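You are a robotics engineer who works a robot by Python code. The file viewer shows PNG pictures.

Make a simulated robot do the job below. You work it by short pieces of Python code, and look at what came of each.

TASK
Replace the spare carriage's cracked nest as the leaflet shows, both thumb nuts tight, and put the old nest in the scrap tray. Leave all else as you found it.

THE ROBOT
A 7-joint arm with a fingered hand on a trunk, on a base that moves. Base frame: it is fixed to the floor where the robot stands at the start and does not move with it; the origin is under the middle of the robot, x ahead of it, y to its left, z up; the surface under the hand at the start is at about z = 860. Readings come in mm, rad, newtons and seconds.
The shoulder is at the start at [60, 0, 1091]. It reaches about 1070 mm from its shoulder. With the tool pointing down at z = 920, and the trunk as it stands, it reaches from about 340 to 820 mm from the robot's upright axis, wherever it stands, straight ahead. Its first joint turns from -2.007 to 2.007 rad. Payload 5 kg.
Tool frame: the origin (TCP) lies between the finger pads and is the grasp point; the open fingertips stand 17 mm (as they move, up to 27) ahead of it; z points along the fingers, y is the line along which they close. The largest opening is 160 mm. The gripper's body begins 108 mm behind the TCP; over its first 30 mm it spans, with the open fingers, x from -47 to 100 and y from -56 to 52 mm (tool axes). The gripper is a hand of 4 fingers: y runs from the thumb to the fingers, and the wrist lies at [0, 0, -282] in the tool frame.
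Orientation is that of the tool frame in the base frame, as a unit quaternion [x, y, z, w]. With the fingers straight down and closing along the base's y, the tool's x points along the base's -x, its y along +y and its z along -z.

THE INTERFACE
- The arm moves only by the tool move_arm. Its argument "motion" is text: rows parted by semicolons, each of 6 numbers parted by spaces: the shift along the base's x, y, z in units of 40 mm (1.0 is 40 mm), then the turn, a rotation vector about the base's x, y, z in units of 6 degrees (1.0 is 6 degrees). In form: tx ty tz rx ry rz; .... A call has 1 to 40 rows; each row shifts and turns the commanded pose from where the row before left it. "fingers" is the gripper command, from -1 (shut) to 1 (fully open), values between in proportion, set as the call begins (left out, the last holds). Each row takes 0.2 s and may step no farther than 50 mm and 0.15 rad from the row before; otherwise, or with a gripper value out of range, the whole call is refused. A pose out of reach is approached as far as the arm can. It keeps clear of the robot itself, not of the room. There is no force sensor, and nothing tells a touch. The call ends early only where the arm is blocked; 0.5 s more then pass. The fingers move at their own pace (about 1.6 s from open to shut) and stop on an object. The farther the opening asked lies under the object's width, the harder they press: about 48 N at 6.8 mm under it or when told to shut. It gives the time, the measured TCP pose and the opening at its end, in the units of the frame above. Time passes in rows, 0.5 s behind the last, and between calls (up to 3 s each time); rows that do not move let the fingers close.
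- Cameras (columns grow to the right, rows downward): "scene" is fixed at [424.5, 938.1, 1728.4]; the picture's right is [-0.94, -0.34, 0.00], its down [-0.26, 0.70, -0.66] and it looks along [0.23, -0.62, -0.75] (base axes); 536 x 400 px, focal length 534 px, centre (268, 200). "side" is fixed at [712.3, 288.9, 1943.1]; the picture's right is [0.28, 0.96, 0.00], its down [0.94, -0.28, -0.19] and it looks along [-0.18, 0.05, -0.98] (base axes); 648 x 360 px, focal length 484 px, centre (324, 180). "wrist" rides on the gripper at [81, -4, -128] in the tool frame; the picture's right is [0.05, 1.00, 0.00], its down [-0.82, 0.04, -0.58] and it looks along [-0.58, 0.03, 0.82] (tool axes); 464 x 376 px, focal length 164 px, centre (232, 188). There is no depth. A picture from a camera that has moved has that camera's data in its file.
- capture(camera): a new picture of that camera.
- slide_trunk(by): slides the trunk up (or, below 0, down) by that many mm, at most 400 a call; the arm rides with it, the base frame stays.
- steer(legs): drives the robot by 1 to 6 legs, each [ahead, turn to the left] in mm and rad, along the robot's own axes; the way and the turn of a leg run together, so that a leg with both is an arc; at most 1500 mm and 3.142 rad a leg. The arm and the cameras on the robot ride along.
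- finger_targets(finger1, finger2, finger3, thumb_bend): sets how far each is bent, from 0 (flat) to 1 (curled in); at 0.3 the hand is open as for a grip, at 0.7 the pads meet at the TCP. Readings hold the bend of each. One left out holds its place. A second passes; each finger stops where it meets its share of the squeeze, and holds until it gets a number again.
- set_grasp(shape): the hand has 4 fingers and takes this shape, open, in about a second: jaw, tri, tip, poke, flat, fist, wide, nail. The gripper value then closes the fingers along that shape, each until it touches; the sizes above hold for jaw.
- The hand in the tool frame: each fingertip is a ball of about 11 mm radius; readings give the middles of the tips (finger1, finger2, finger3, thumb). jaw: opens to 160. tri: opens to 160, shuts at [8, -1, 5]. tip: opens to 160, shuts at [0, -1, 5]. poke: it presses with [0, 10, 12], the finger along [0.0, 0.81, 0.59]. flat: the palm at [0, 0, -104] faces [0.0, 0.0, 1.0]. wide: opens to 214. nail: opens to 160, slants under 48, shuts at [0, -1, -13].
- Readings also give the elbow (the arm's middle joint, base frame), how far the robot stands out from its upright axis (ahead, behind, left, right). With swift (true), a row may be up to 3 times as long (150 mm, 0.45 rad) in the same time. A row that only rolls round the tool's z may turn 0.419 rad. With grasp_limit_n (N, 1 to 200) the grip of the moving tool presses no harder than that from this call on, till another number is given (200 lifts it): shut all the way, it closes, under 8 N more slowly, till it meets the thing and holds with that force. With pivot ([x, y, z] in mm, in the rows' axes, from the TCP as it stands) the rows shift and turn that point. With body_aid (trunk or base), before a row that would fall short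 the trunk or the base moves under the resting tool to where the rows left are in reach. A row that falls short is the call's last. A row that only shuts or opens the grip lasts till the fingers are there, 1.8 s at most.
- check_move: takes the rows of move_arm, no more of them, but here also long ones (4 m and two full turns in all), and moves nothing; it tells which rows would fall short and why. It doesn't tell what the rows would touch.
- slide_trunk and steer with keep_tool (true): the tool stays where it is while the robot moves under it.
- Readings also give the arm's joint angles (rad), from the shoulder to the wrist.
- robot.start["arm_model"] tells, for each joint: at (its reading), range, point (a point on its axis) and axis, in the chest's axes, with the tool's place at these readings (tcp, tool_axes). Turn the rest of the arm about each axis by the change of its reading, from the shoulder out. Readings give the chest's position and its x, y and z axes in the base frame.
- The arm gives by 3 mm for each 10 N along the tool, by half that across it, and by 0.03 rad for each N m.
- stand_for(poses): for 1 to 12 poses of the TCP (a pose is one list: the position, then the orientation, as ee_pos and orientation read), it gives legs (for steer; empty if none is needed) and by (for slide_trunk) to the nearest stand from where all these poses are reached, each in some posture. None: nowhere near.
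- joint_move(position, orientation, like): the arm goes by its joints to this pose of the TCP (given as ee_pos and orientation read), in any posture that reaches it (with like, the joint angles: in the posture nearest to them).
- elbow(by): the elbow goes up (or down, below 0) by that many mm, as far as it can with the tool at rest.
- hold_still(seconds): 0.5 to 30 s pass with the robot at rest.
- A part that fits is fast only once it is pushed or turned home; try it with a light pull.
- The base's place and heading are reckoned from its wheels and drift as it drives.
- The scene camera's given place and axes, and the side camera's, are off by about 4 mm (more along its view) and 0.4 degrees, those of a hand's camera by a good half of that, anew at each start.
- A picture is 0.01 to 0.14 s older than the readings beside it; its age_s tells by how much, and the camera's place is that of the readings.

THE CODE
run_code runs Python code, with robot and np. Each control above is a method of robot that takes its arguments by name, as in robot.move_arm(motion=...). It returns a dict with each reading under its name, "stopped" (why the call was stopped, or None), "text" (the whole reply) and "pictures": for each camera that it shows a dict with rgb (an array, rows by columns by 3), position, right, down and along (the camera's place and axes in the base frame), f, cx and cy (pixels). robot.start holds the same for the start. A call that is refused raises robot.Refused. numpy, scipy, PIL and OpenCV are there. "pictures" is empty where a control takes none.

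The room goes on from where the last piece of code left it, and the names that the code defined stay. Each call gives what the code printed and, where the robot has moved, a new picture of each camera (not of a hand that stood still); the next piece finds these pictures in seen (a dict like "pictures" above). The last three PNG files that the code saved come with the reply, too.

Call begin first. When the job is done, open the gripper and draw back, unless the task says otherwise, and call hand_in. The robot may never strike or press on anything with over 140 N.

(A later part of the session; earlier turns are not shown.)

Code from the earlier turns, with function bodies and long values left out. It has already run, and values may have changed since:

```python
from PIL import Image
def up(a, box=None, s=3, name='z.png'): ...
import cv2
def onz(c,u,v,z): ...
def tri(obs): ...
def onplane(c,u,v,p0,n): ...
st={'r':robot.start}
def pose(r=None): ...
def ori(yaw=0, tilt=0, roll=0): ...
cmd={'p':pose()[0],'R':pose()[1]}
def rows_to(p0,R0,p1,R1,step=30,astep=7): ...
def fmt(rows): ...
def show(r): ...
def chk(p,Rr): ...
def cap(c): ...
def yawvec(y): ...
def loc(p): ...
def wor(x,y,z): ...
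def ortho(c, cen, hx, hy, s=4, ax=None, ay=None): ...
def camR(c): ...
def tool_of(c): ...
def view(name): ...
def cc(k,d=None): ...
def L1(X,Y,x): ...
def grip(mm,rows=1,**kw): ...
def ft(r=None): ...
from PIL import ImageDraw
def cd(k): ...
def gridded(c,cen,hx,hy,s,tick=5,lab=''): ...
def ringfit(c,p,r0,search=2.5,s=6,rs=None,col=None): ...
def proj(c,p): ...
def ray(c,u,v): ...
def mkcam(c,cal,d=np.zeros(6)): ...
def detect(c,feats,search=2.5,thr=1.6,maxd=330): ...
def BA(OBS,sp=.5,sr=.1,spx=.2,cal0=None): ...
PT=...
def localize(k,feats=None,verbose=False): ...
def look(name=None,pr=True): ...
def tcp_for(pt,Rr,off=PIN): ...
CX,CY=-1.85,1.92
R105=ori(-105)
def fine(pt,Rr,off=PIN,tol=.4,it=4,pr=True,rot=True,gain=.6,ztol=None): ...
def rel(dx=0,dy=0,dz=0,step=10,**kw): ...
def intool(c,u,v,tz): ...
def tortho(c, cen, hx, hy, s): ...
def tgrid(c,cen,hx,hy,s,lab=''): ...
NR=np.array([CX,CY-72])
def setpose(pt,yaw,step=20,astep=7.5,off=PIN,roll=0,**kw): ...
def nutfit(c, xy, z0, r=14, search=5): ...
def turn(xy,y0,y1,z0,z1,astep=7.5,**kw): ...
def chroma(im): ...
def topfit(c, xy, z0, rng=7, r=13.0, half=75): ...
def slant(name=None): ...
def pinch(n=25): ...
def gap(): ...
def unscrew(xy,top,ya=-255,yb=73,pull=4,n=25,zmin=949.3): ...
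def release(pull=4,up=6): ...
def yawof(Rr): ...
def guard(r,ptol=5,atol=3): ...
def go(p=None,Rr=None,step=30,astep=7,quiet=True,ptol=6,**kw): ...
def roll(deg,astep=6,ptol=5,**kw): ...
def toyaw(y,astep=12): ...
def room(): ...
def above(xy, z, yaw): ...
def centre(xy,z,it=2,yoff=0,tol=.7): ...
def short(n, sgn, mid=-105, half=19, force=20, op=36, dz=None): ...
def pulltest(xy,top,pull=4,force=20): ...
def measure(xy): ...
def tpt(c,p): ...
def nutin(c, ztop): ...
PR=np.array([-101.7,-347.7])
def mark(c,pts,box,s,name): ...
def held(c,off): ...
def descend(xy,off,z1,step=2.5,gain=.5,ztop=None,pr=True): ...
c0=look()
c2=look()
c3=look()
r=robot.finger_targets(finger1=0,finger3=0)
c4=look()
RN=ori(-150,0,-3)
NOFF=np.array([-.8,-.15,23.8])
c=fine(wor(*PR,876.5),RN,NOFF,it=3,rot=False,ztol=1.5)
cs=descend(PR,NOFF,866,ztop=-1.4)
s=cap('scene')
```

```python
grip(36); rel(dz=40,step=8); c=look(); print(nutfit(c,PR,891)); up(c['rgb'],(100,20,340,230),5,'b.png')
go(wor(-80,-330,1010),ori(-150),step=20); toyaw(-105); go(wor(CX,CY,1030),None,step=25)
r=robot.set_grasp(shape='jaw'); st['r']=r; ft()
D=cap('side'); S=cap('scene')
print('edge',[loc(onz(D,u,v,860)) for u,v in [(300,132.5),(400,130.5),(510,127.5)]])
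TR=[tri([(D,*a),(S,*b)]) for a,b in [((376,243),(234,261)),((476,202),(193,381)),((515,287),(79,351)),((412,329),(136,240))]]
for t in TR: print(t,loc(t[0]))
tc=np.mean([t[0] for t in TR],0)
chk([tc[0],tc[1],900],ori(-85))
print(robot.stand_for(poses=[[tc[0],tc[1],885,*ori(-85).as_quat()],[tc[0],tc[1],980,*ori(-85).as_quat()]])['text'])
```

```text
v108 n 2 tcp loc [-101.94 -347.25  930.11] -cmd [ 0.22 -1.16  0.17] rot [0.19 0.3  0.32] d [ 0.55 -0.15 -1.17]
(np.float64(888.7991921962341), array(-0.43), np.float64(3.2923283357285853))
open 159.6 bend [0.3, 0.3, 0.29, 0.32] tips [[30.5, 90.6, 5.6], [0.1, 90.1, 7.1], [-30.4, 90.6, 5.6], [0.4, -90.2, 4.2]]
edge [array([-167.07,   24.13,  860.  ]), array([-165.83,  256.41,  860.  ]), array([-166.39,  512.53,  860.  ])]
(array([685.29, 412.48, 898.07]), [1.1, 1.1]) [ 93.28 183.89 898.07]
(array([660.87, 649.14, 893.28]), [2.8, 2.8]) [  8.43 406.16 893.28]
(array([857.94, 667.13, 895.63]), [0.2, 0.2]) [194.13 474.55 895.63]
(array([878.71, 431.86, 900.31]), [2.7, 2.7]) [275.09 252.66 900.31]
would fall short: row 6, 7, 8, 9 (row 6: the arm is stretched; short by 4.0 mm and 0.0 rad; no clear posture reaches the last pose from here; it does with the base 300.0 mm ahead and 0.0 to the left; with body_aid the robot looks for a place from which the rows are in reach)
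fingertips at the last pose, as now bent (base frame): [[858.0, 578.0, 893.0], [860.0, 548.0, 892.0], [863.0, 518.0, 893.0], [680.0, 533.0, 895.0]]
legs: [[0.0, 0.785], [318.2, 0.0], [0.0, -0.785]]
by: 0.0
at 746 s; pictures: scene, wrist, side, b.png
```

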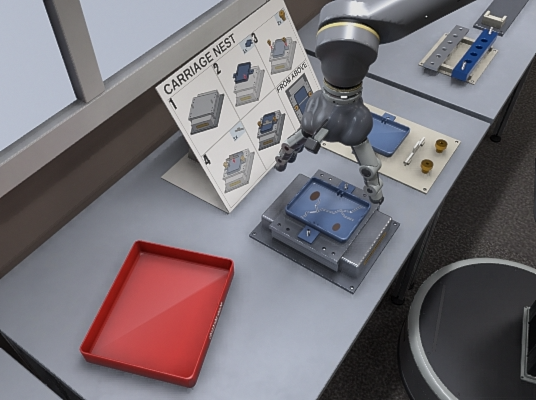

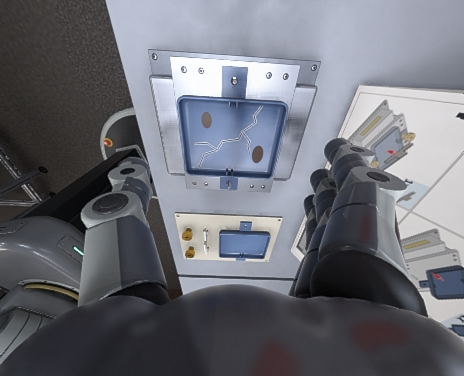

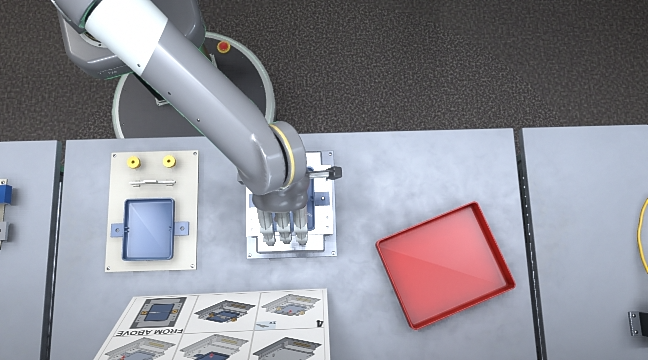

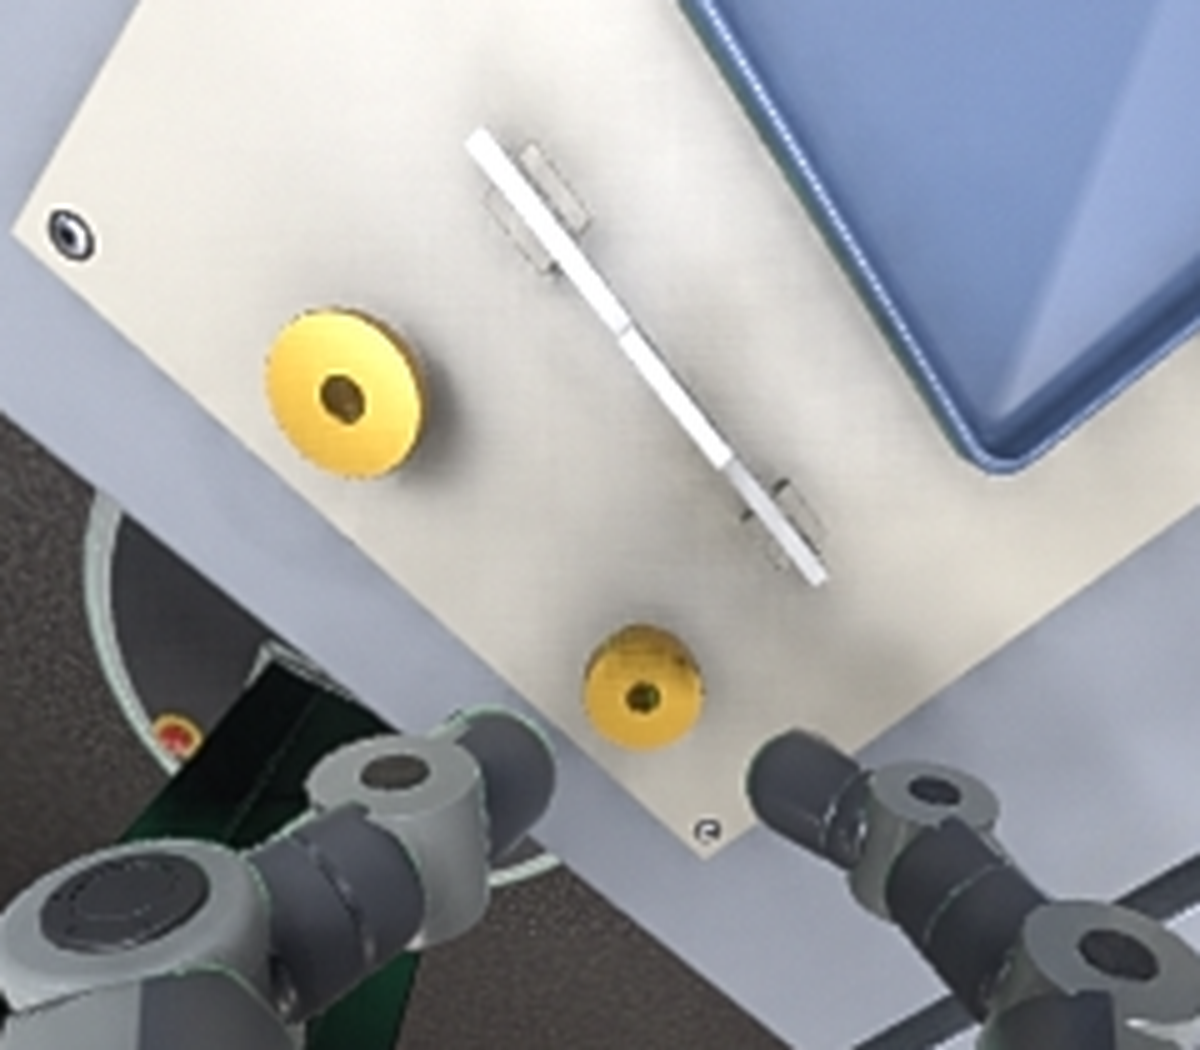

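```python
JOFF=np.array([0,-1,0.])
go(tcp_for(wor(CX,CY,965),R105,JOFF),R105,step=15); c=fine(wor(CX,CY,965),R105,JOFF,it=2,ztol=2)
grip(150); ft()
rel(dz=-25,step=6); c=look(); ft()
s=cap('scene'); up(s['rgb'],(260,130,410,260),7,'a.png')
grip(0,grasp_limit_n=20); ft(); robot.hold_still(seconds=.6); c0=look(); 
s=cap('scene'); up(s['rgb'],(260,130,410,260),7,'b.png'); up(c0['rgb'],(80,30,390,250),4,'c.png')
```

```text
v109 err(ex,ey,z) [-0.43 -0.27  0.53] rot [ 0.1  -0.26 -0.17]
  v110 err(ex,ey,z) [ 1.11 -0.42  0.62] rot [ 0.08 -0.14 -0.19]
  v111 err(ex,ey,z) [ 0.69 -0.15 -0.39] rot [ 0.11 -0.18 -0.19]
open 146.8 bend [0.33, 0.33, 0.33, 0.34] tips [[30.0, 85.6, 7.1], [0.0, 85.8, 6.9], [-30.8, 85.2, 7.3], [0.2, -86.6, 5.3]]
v112 n 8 tcp loc [ -1.17   2.49 940.43] -cmd [-0.45  1.14 -0.26] rot [-0.1   0.26  0.18] d [-0.13  0.37 -0.06]
open 149.6 bend [0.33, 0.33, 0.33, 0.33] tips [[30.0, 85.6, 7.1], [0.0, 85.8, 6.9], [-30.8, 85.2, 7.3], [-0.1, -87.7, 4.0]]
open 133.3 bend [0.37, 0.37, 0.37, 0.37] tips [[30.7, 75.8, 6.7], [0.3, 75.4, 6.9], [-29.8, 74.8, 6.8], [0.2, -78.3, 5.7]]
v113 n 8 tcp loc [ -0.99   2.19 940.01] -cmd [-0.36  0.8  -0.68] rot [-0.06  0.27  0.15] d [-0.14  0.26 -0.05]
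at 753 s; pictures: scene, wrist, side, a.png, b.png, c.png
```

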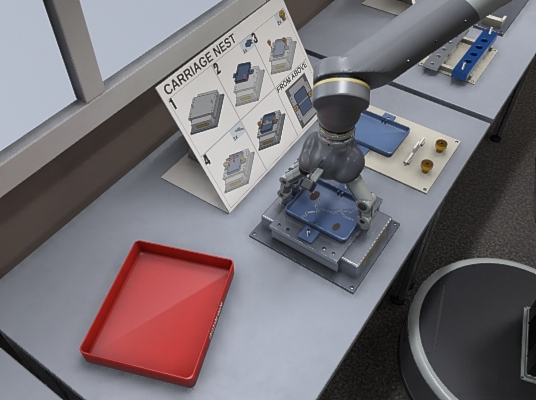

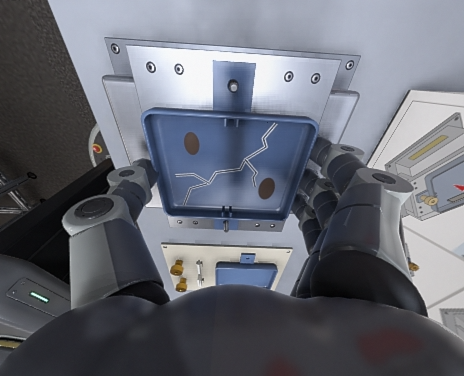

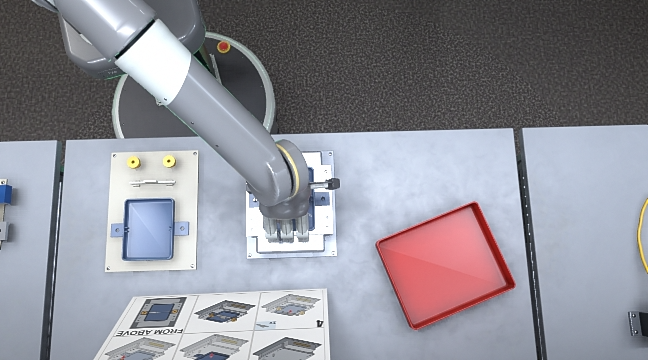

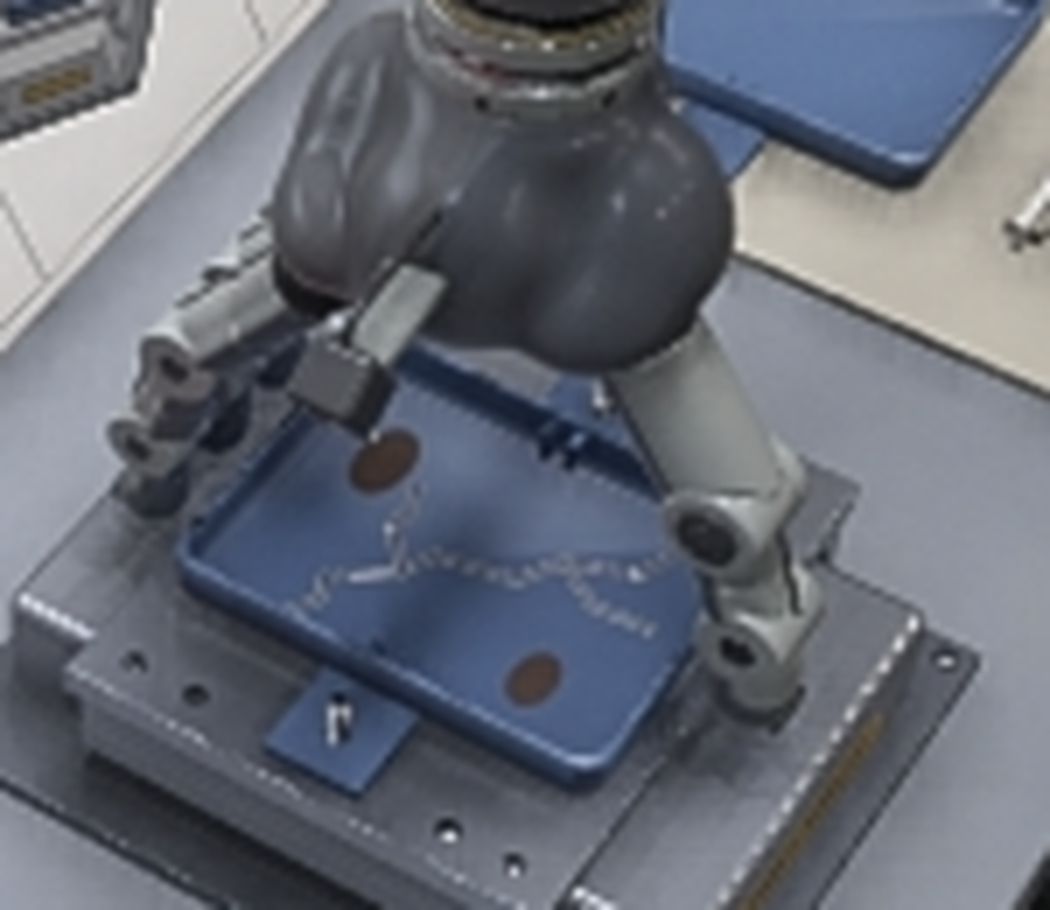

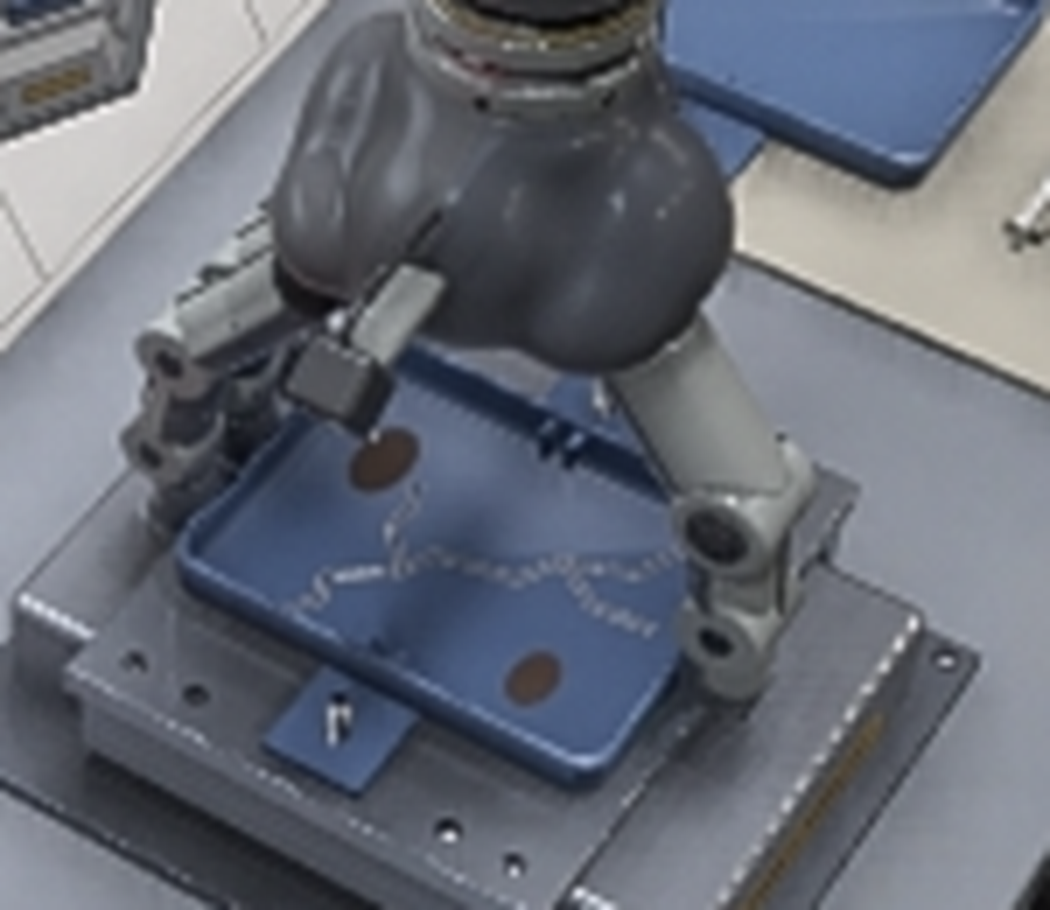

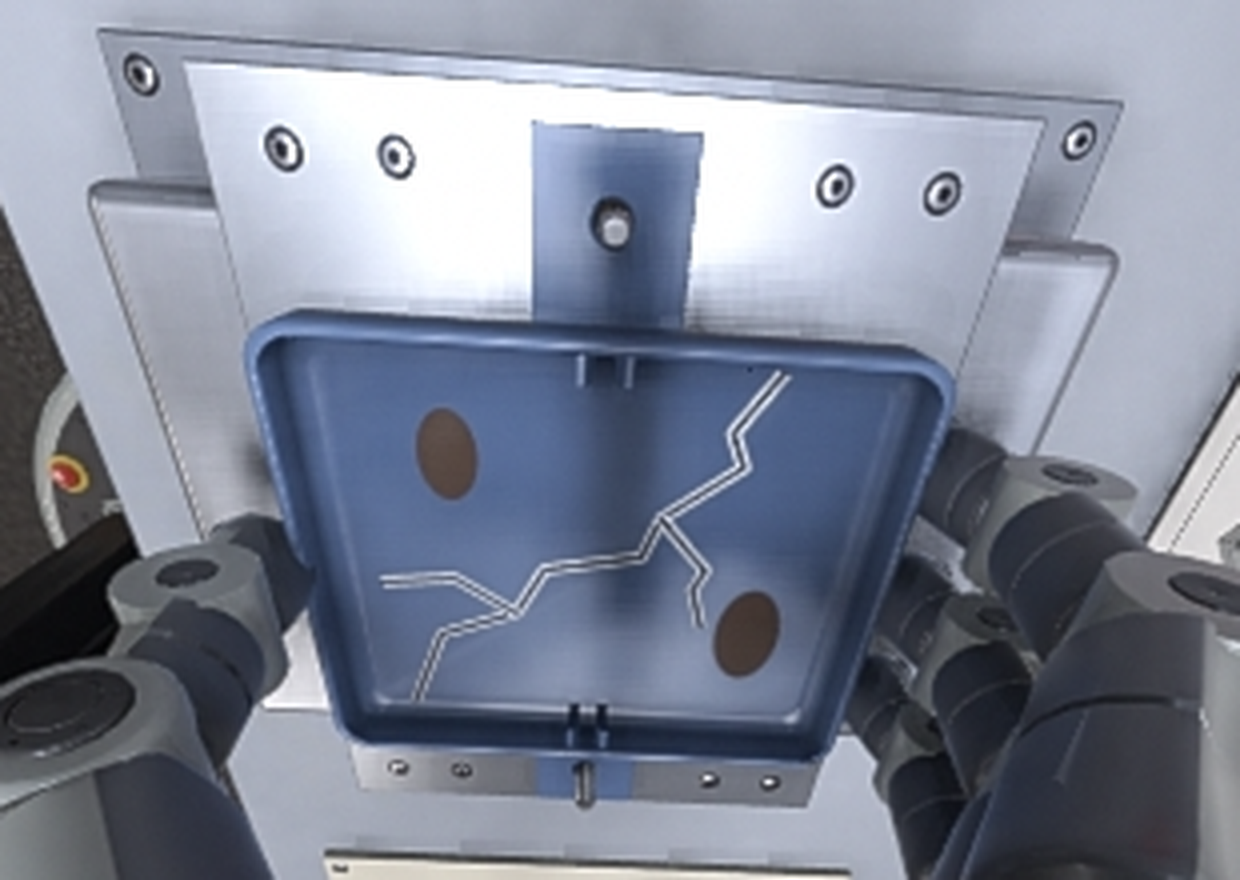

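```python
rel(dz=6,step=2); c1=look(); ft(); rel(dz=8,step=2); c2=look(); rel(dz=12,step=3); c3=look(); ft()
Image.fromarray(np.hstack([tgrid(x,[0,0,14.5],95,75,2.3) for x in (c0,c1,c2,c3)])).save('b.png')
s=cap('scene'); up(s['rgb'],(260,130,410,260),7,'a.png')
```

```text
v114 n 4 tcp loc [ -0.63   1.76 946.64] -cmd [-0.12  0.29 -0.05] rot [0.05 0.11 0.16] d [ 0.04 -1.38  0.08]
open 129.1 bend [0.38, 0.38, 0.38, 0.38] tips [[30.3, 75.4, 6.1], [-0.2, 74.7, 5.9], [-29.7, 75.2, 6.2], [0.4, -79.6, 4.4]]
v115 n 4 tcp loc [ -0.68   1.42 954.02] -cmd [-0.26 -0.02 -0.67] rot [-0.06  0.23  0.17] d [ 0.95 -0.49  0.45]
v116 n 4 tcp loc [ -0.49   2.12 966.43] -cmd [ 0.11  0.61 -0.26] rot [0.   0.27 0.19] d [-0.15 -0.73 -0.14]
open 129.1 bend [0.38, 0.38, 0.38, 0.38] tips [[30.3, 75.4, 6.1], [-0.2, 74.7, 5.9], [-29.7, 75.2, 6.2], [0.4, -79.6, 4.4]]
at 756 s; pictures: scene, wrist, side, b.png, a.png
```

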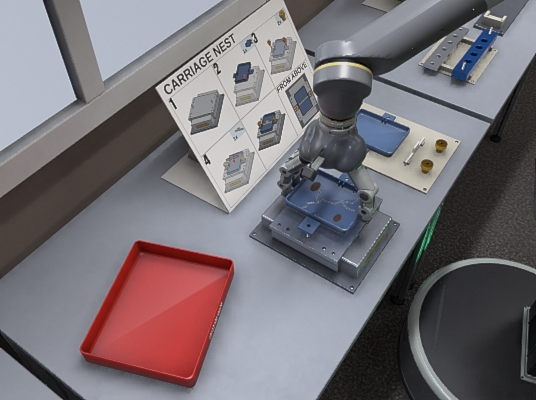

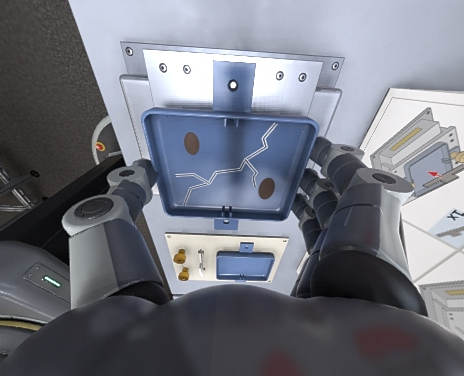

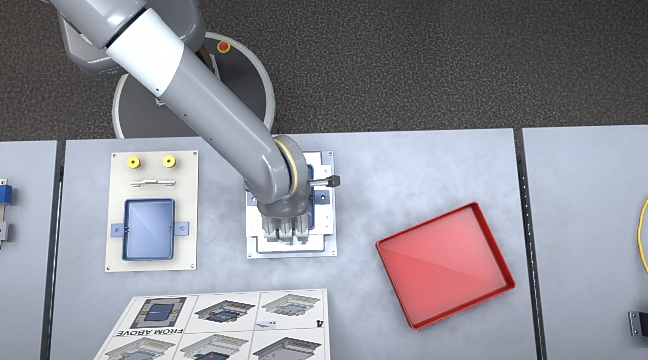

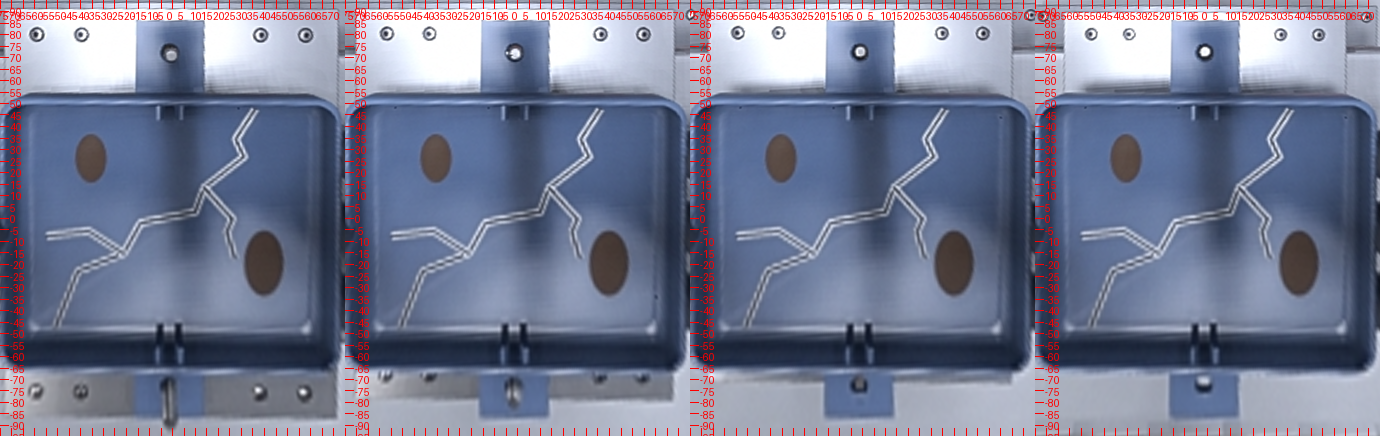

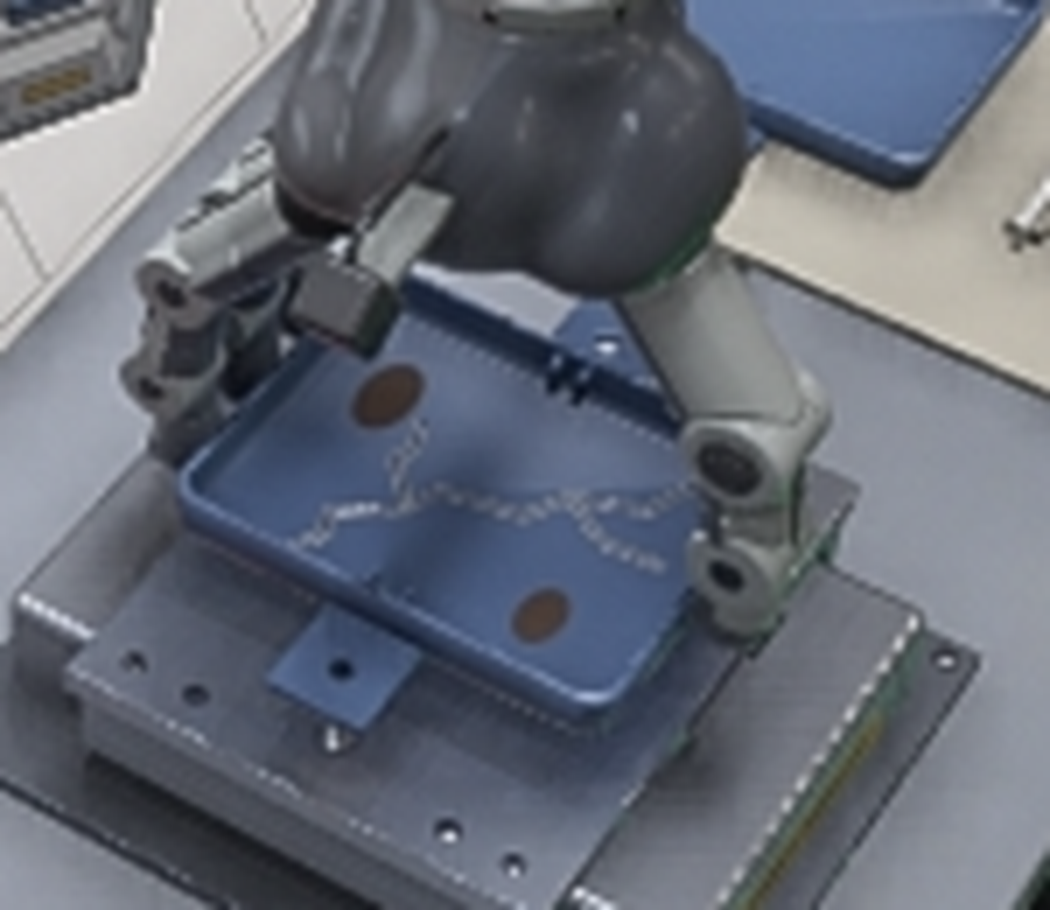

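```python
TP=np.array([-62,240.])
rel(dz=15,step=5); chk(wor(*TP,879),R105)
go(wor(*TP,981),None,step=12); c=look(); go(wor(*TP,892),None,step=10); c4=look(); ft()
s=cap('scene'); up(s['rgb'],(170,170,370,370),5,'a.png')
Image.fromarray(np.hstack([tgrid(x,[0,0,14.5],95,75,3) for x in (c3,c,c4)])).save('b.png')
```

```text
every row is in reach
fingertips at the last pose, as now bent (base frame): [[630.0, 517.0, 872.0], [622.0, 488.0, 872.0], [614.0, 459.0, 872.0], [473.0, 527.0, 875.0]]
v117 n 0 tcp loc [-64.33 239.91 980.72] -cmd [-2.27  0.52 -0.28] rot [-0.18  0.23  0.15] d [0. 0. 0.]
v118 n 0 tcp loc [-64.11 239.18 890.51] -cmd [-2.25 -0.24 -1.49] rot [-0.04  0.17  0.06] d [0. 0. 0.]
open 129.1 bend [0.38, 0.38, 0.38, 0.38] tips [[30.3, 75.4, 6.1], [-0.2, 74.7, 5.9], [-29.7, 75.2, 6.2], [0.4, -79.6, 4.4]]
at 764 s; pictures: scene, wrist, side, a.png, b.png
```

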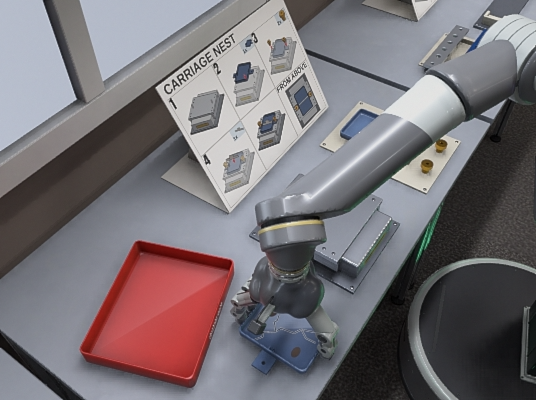

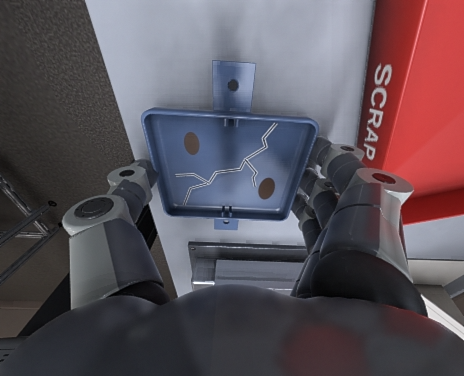

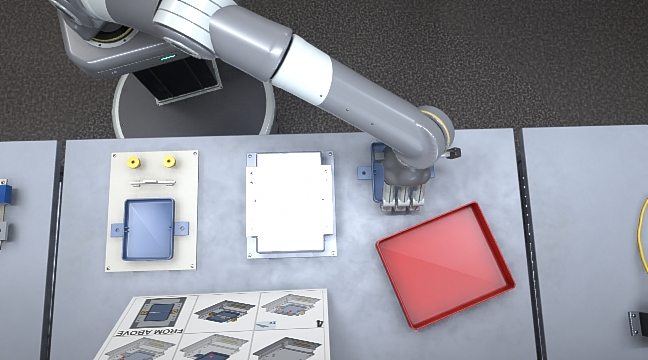

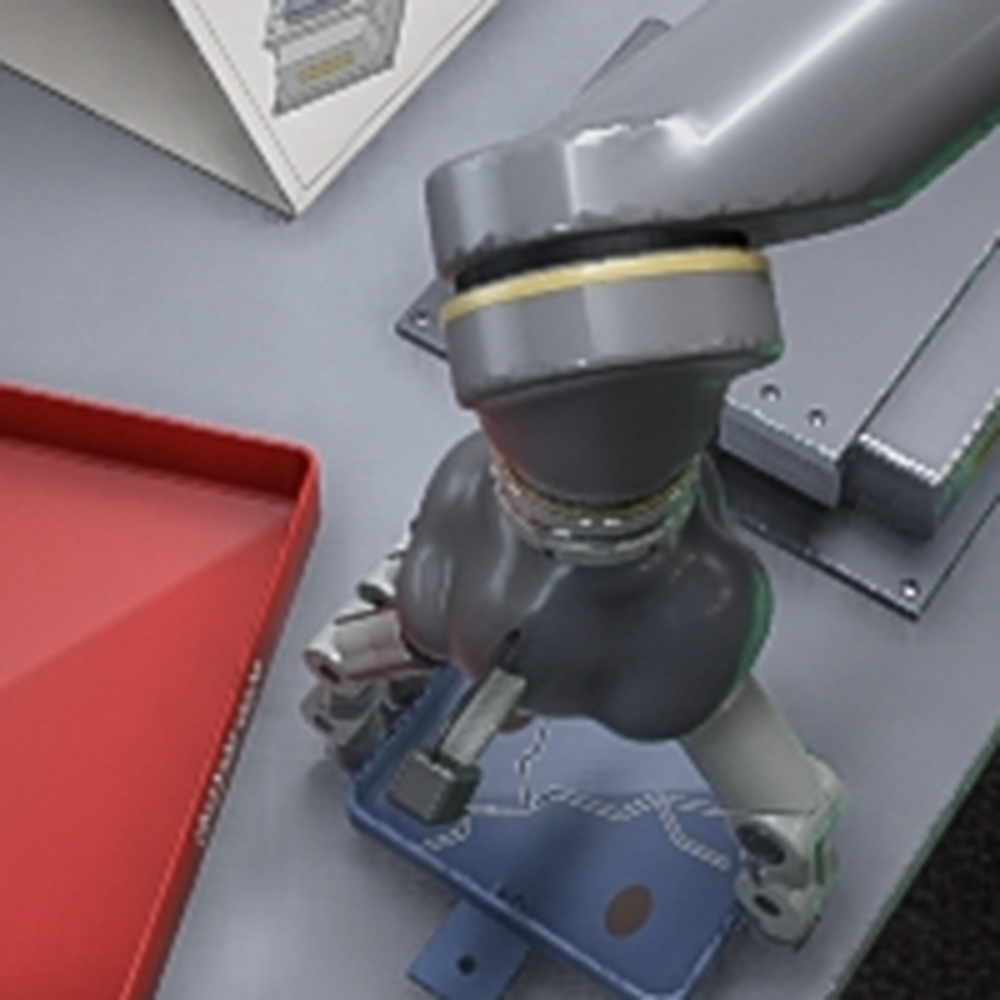

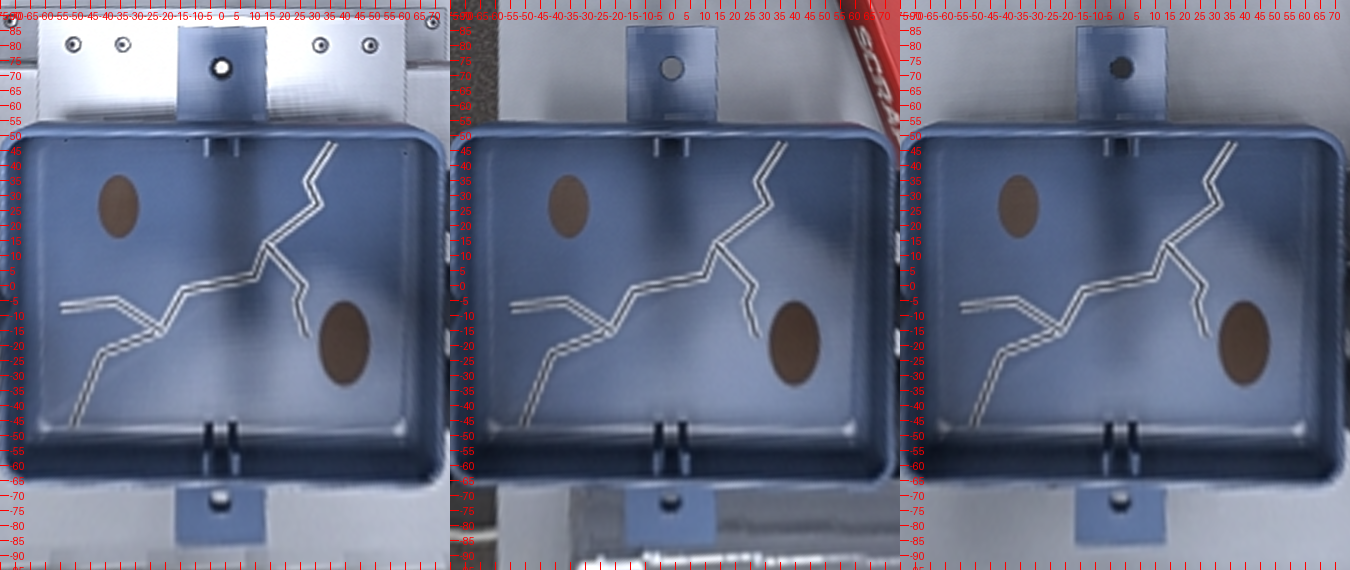

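```python
def touchdown(zmin,step=1.5,lagmax=2.2,base=None):
    L=[]
    while cmd['p'][2]>zmin:
        rel(dz=-step); c=look(pr=False); z=(c['tp'][2]*2+st['r']['ee_pos'][2])/3; lag=z-cmd['p'][2]; L.append(lag)
        print('  cmd %.1f z %.1f lag %.1f'%(cmd['p'][2],z,lag))
        b=base if base is not None else np.mean(L[:3])
        if len(L)>2 and lag-b>lagmax: break
    return c
c5=touchdown(876)
Image.fromarray(np.hstack([tgrid(x,[0,0,14.5],95,75,3) for x in (c4,c5)])).save('b.png')
```

```text
cmd 890.5 z 889.2 lag -1.3
  cmd 889.0 z 889.4 lag 0.4
  cmd 887.5 z 887.7 lag 0.2
  cmd 886.0 z 887.0 lag 1.0
  cmd 884.5 z 884.5 lag 0.0
  cmd 883.0 z 883.3 lag 0.3
  cmd 881.5 z 880.7 lag -0.8
  cmd 880.0 z 879.1 lag -0.9
  cmd 878.5 z 879.0 lag 0.5
  cmd 877.0 z 878.0 lag 1.0
  cmd 875.5 z 877.8 lag 2.3
at 770 s; pictures: scene, wrist, side, b.png
```

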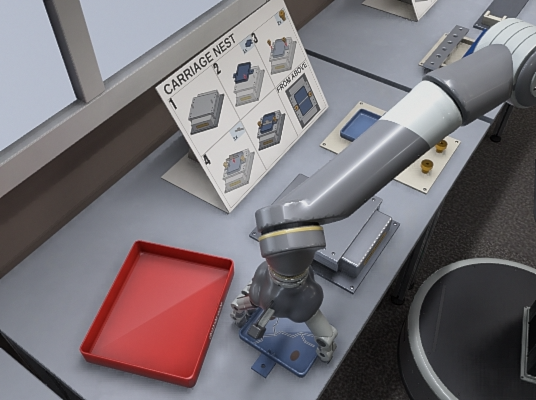

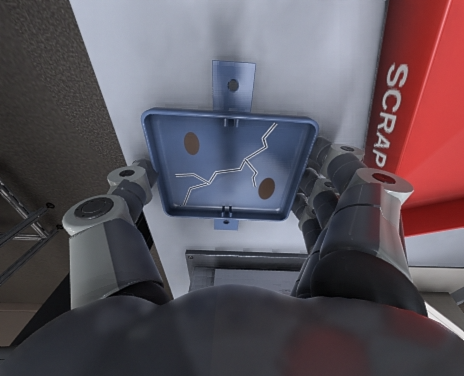

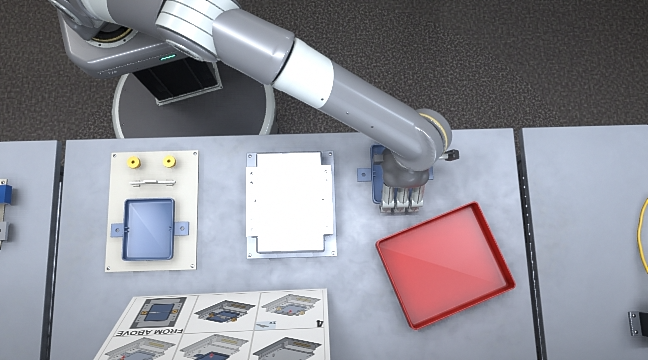

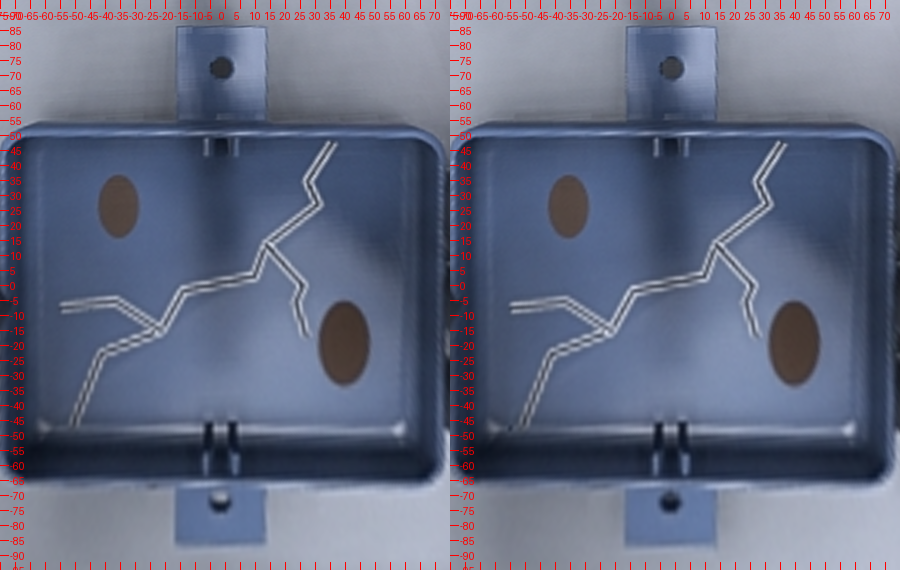

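```python
rel(dz=3); grip(150); rel(dz=30,step=6); c=look(); rel(dz=90,step=20)
go(wor(46.5,-311.1,1000),None,step=30); grip(144); ft()
c=look()
M=c['tR'].as_matrix()
def side_view(c,x,y0,y1,z0,z1,s):
    yy,zz_=np.meshgrid(y0+(np.arange(int((y1-y0)*s))+.5)/s,z0+(np.arange(int((z1-z0)*s))+.5)/s)
    P3=c['tp']+c['tR'].apply(np.stack([np.full(yy.size,x),yy.ravel(),zz_.ravel()],1)); uv=(proj(c,P3).reshape(*yy.shape,2)-.5).astype(np.float32)
    im=Image.fromarray(cv2.remap(c['rgb'],uv[...,0],uv[...,1],cv2.INTER_CUBIC)); d=ImageDraw.Draw(im)
    for y in range(int(np.ceil(y0/10)*10),y1,10): d.line([((y-y0)*s,0),((y-y0)*s,im.height)],fill=(255,0,0)); d.text(((y-y0)*s+2,2),str(y),fill=(255,0,0))
    for z in range(int(np.ceil(z0/10)*10),z1,10): d.line([(0,(z-z0)*s),(im.width,(z-z0)*s)],fill=(255,0,0)); d.text((2,(z-z0)*s+2),str(z),fill=(255,0,0))
    return np.array(im)
Image.fromarray(np.hstack([side_view(c,13,-125,-60,-60,35,8),side_view(c,41,60,125,-60,35,8)])).save('a.png')
```

```text
v130 n 0 tcp loc [-63.52 239.63 909.79] -cmd [-1.56  0.03  1.29] rot [-0.01  0.27  0.06] d [0. 0. 0.]
open 143.6 bend [0.35, 0.35, 0.35, 0.34] tips [[29.8, 79.8, 7.3], [-0.3, 81.5, 6.9], [-30.0, 81.2, 6.1], [-0.9, -81.0, 4.5]]
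v131 n 1 tcp loc [  45.18 -311.1  1002.18] -cmd [-1.28  0.34  2.18] rot [-0.05  0.21  0.08] d [-0.14 -0.93 -0.02]
at 780 s; pictures: scene, wrist, side, a.png
```

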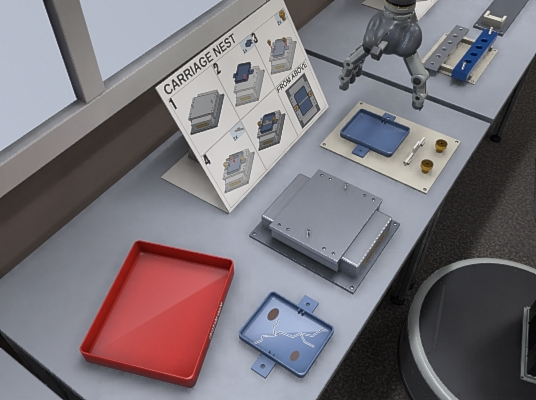

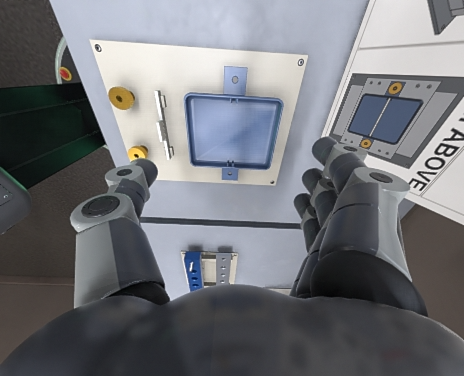

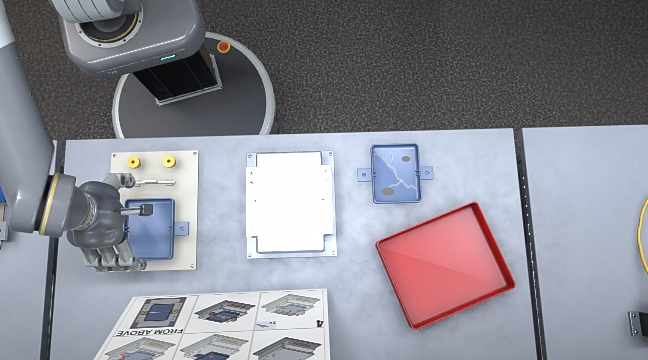

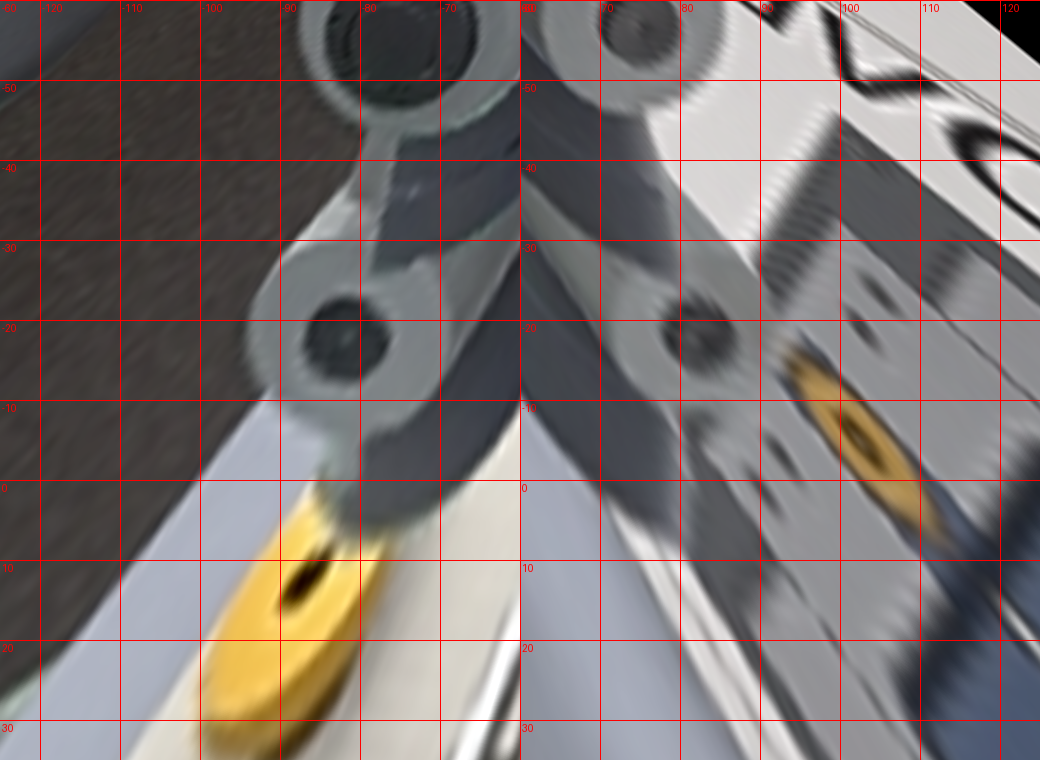

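```python
NN=np.array([46.55,-311.1])
go(tcp_for(wor(*NN,912),R105,JOFF),R105,step=15); c=fine(wor(*NN,912),R105,JOFF,it=3,ztol=2)
print([ (f,loc(ringfit(c,PT[f],4,2.5,rs=[(4,0)])[0])) for f in ('hL','hR')])
rel(dz=-14,step=5); c=look(); ft()
s=cap('scene'); up(s['rgb'],(315,60,475,200),6,'a.png'); up(c['rgb'],(80,30,390,250),4,'c.png')
```

```text
v132 err(ex,ey,z) [1.   2.   1.52] rot [ 0.12 -0.29 -0.17]
  v133 err(ex,ey,z) [ 0.31 -0.08  0.08] rot [ 0.1  -0.08 -0.16]
[('hL', array([  46.4 , -239.76,  870.25])), ('hR', array([  46.84, -382.37,  870.77]))]
v134 n 2 tcp loc [  48.14 -311.02  898.4 ] -cmd [-0.3  -1.07 -0.51] rot [-0.06  0.17  0.07] d [ 0.22 -1.99  1.49]
open 142.5 bend [0.34, 0.34, 0.34, 0.34] tips [[30.1, 82.3, 6.3], [0.0, 82.2, 6.5], [-30.5, 81.7, 5.4], [-0.1, -85.1, 4.5]]
at 783 s; pictures: scene, wrist, side, a.png, c.png
```

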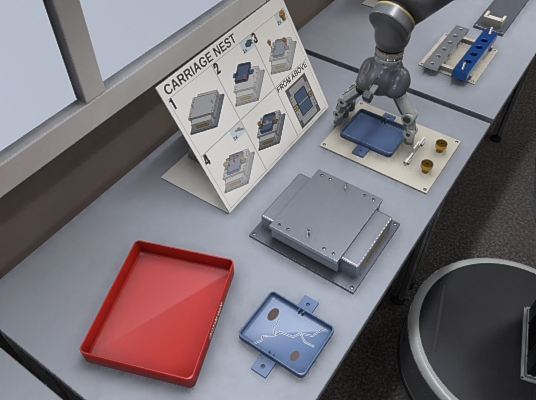

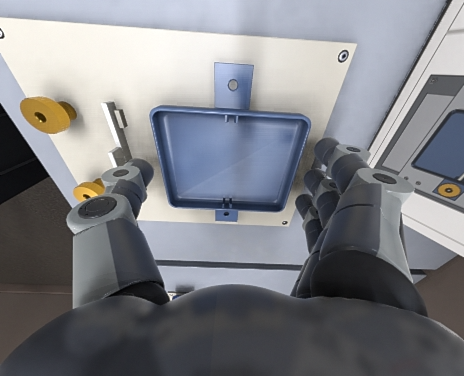

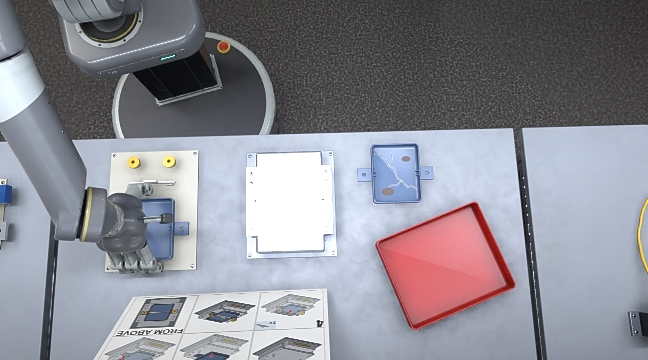

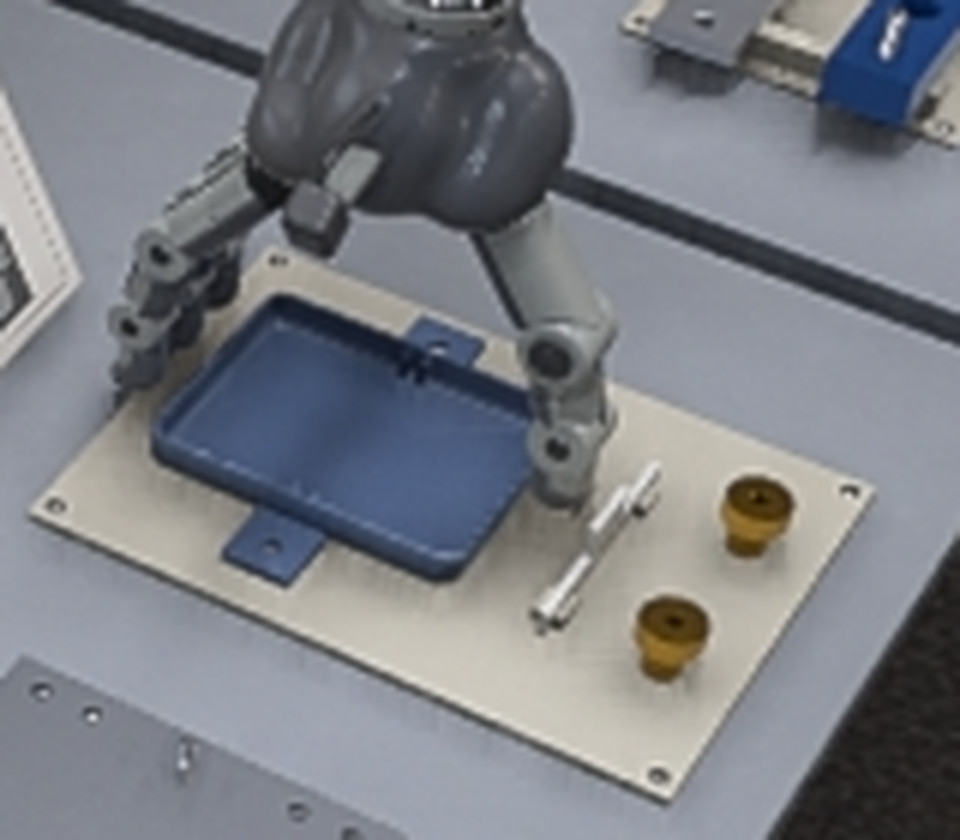

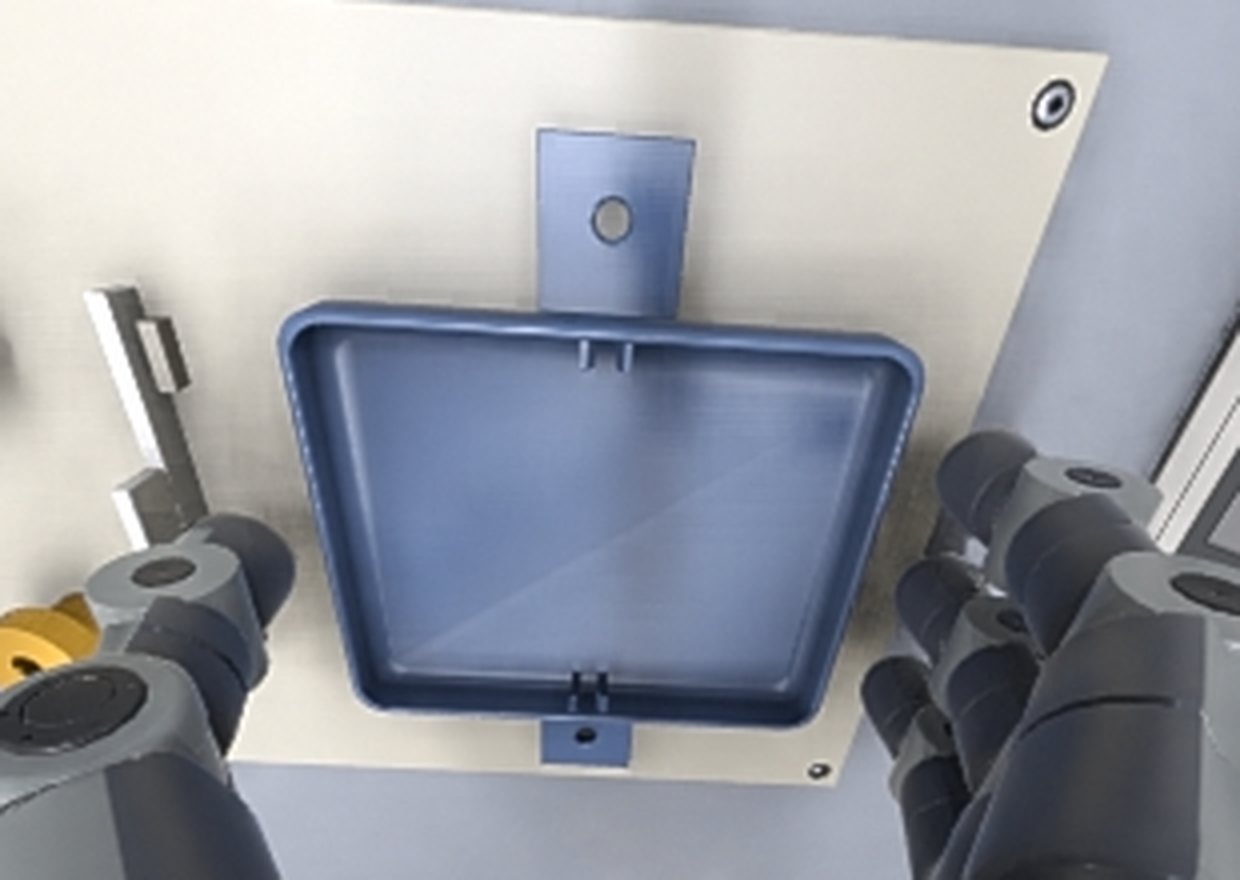

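```python
rel(dz=-8,step=4); c=look(); rel(dz=884.8-c['tp'][2],step=3); c=look()
grip(0,grasp_limit_n=20); robot.hold_still(seconds=.6); n0=look(); ft()
rel(dz=6,step=2); n1=look(); rel(dz=30,step=5); n2=look(); ft()
Image.fromarray(np.hstack([tgrid(x,[0,0,14.5],95,75,3) for x in (n0,n1,n2)])).save('b.png')
s=cap('scene'); up(s['rgb'],(315,60,475,200),6,'a.png')
```

```text
v135 n 2 tcp loc [  46.75 -310.63  890.72] -cmd [-1.54 -0.34 -0.19] rot [-0.06  0.14  0.16] d [-0.67 -0.16 -0.52]
v136 n 2 tcp loc [  47.74 -310.45  884.94] -cmd [-0.54 -0.43 -0.05] rot [-0.04  0.24  0.03] d [ 0.28 -1.17  0.61]
v137 n 2 tcp loc [  47.67 -310.65  885.04] -cmd [-0.66 -0.6   0.05] rot [0.03 0.09 0.16] d [-0.31  0.53  0.51]
open 132.3 bend [0.38, 0.38, 0.38, 0.36] tips [[29.6, 75.7, 6.1], [0.3, 75.5, 7.6], [-30.3, 74.4, 7.2], [0.3, -80.3, 4.8]]
v138 n 2 tcp loc [  47.12 -309.51  890.87] -cmd [-0.89  0.64 -0.12] rot [-0.13  0.07  0.04] d [ 0.31 -0.98  0.67]
v139 n 2 tcp loc [  46.68 -310.51  919.8 ] -cmd [-1.58 -0.21 -1.19] rot [-0.11  0.09  0.19] d [-0.39 -1.19 -1.14]
open 130.4 bend [0.38, 0.38, 0.38, 0.37] tips [[30.2, 74.7, 7.2], [0.3, 75.5, 7.6], [-30.3, 74.4, 7.2], [0.6, -79.1, 5.3]]
at 788 s; pictures: scene, wrist, side, b.png, a.png
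```

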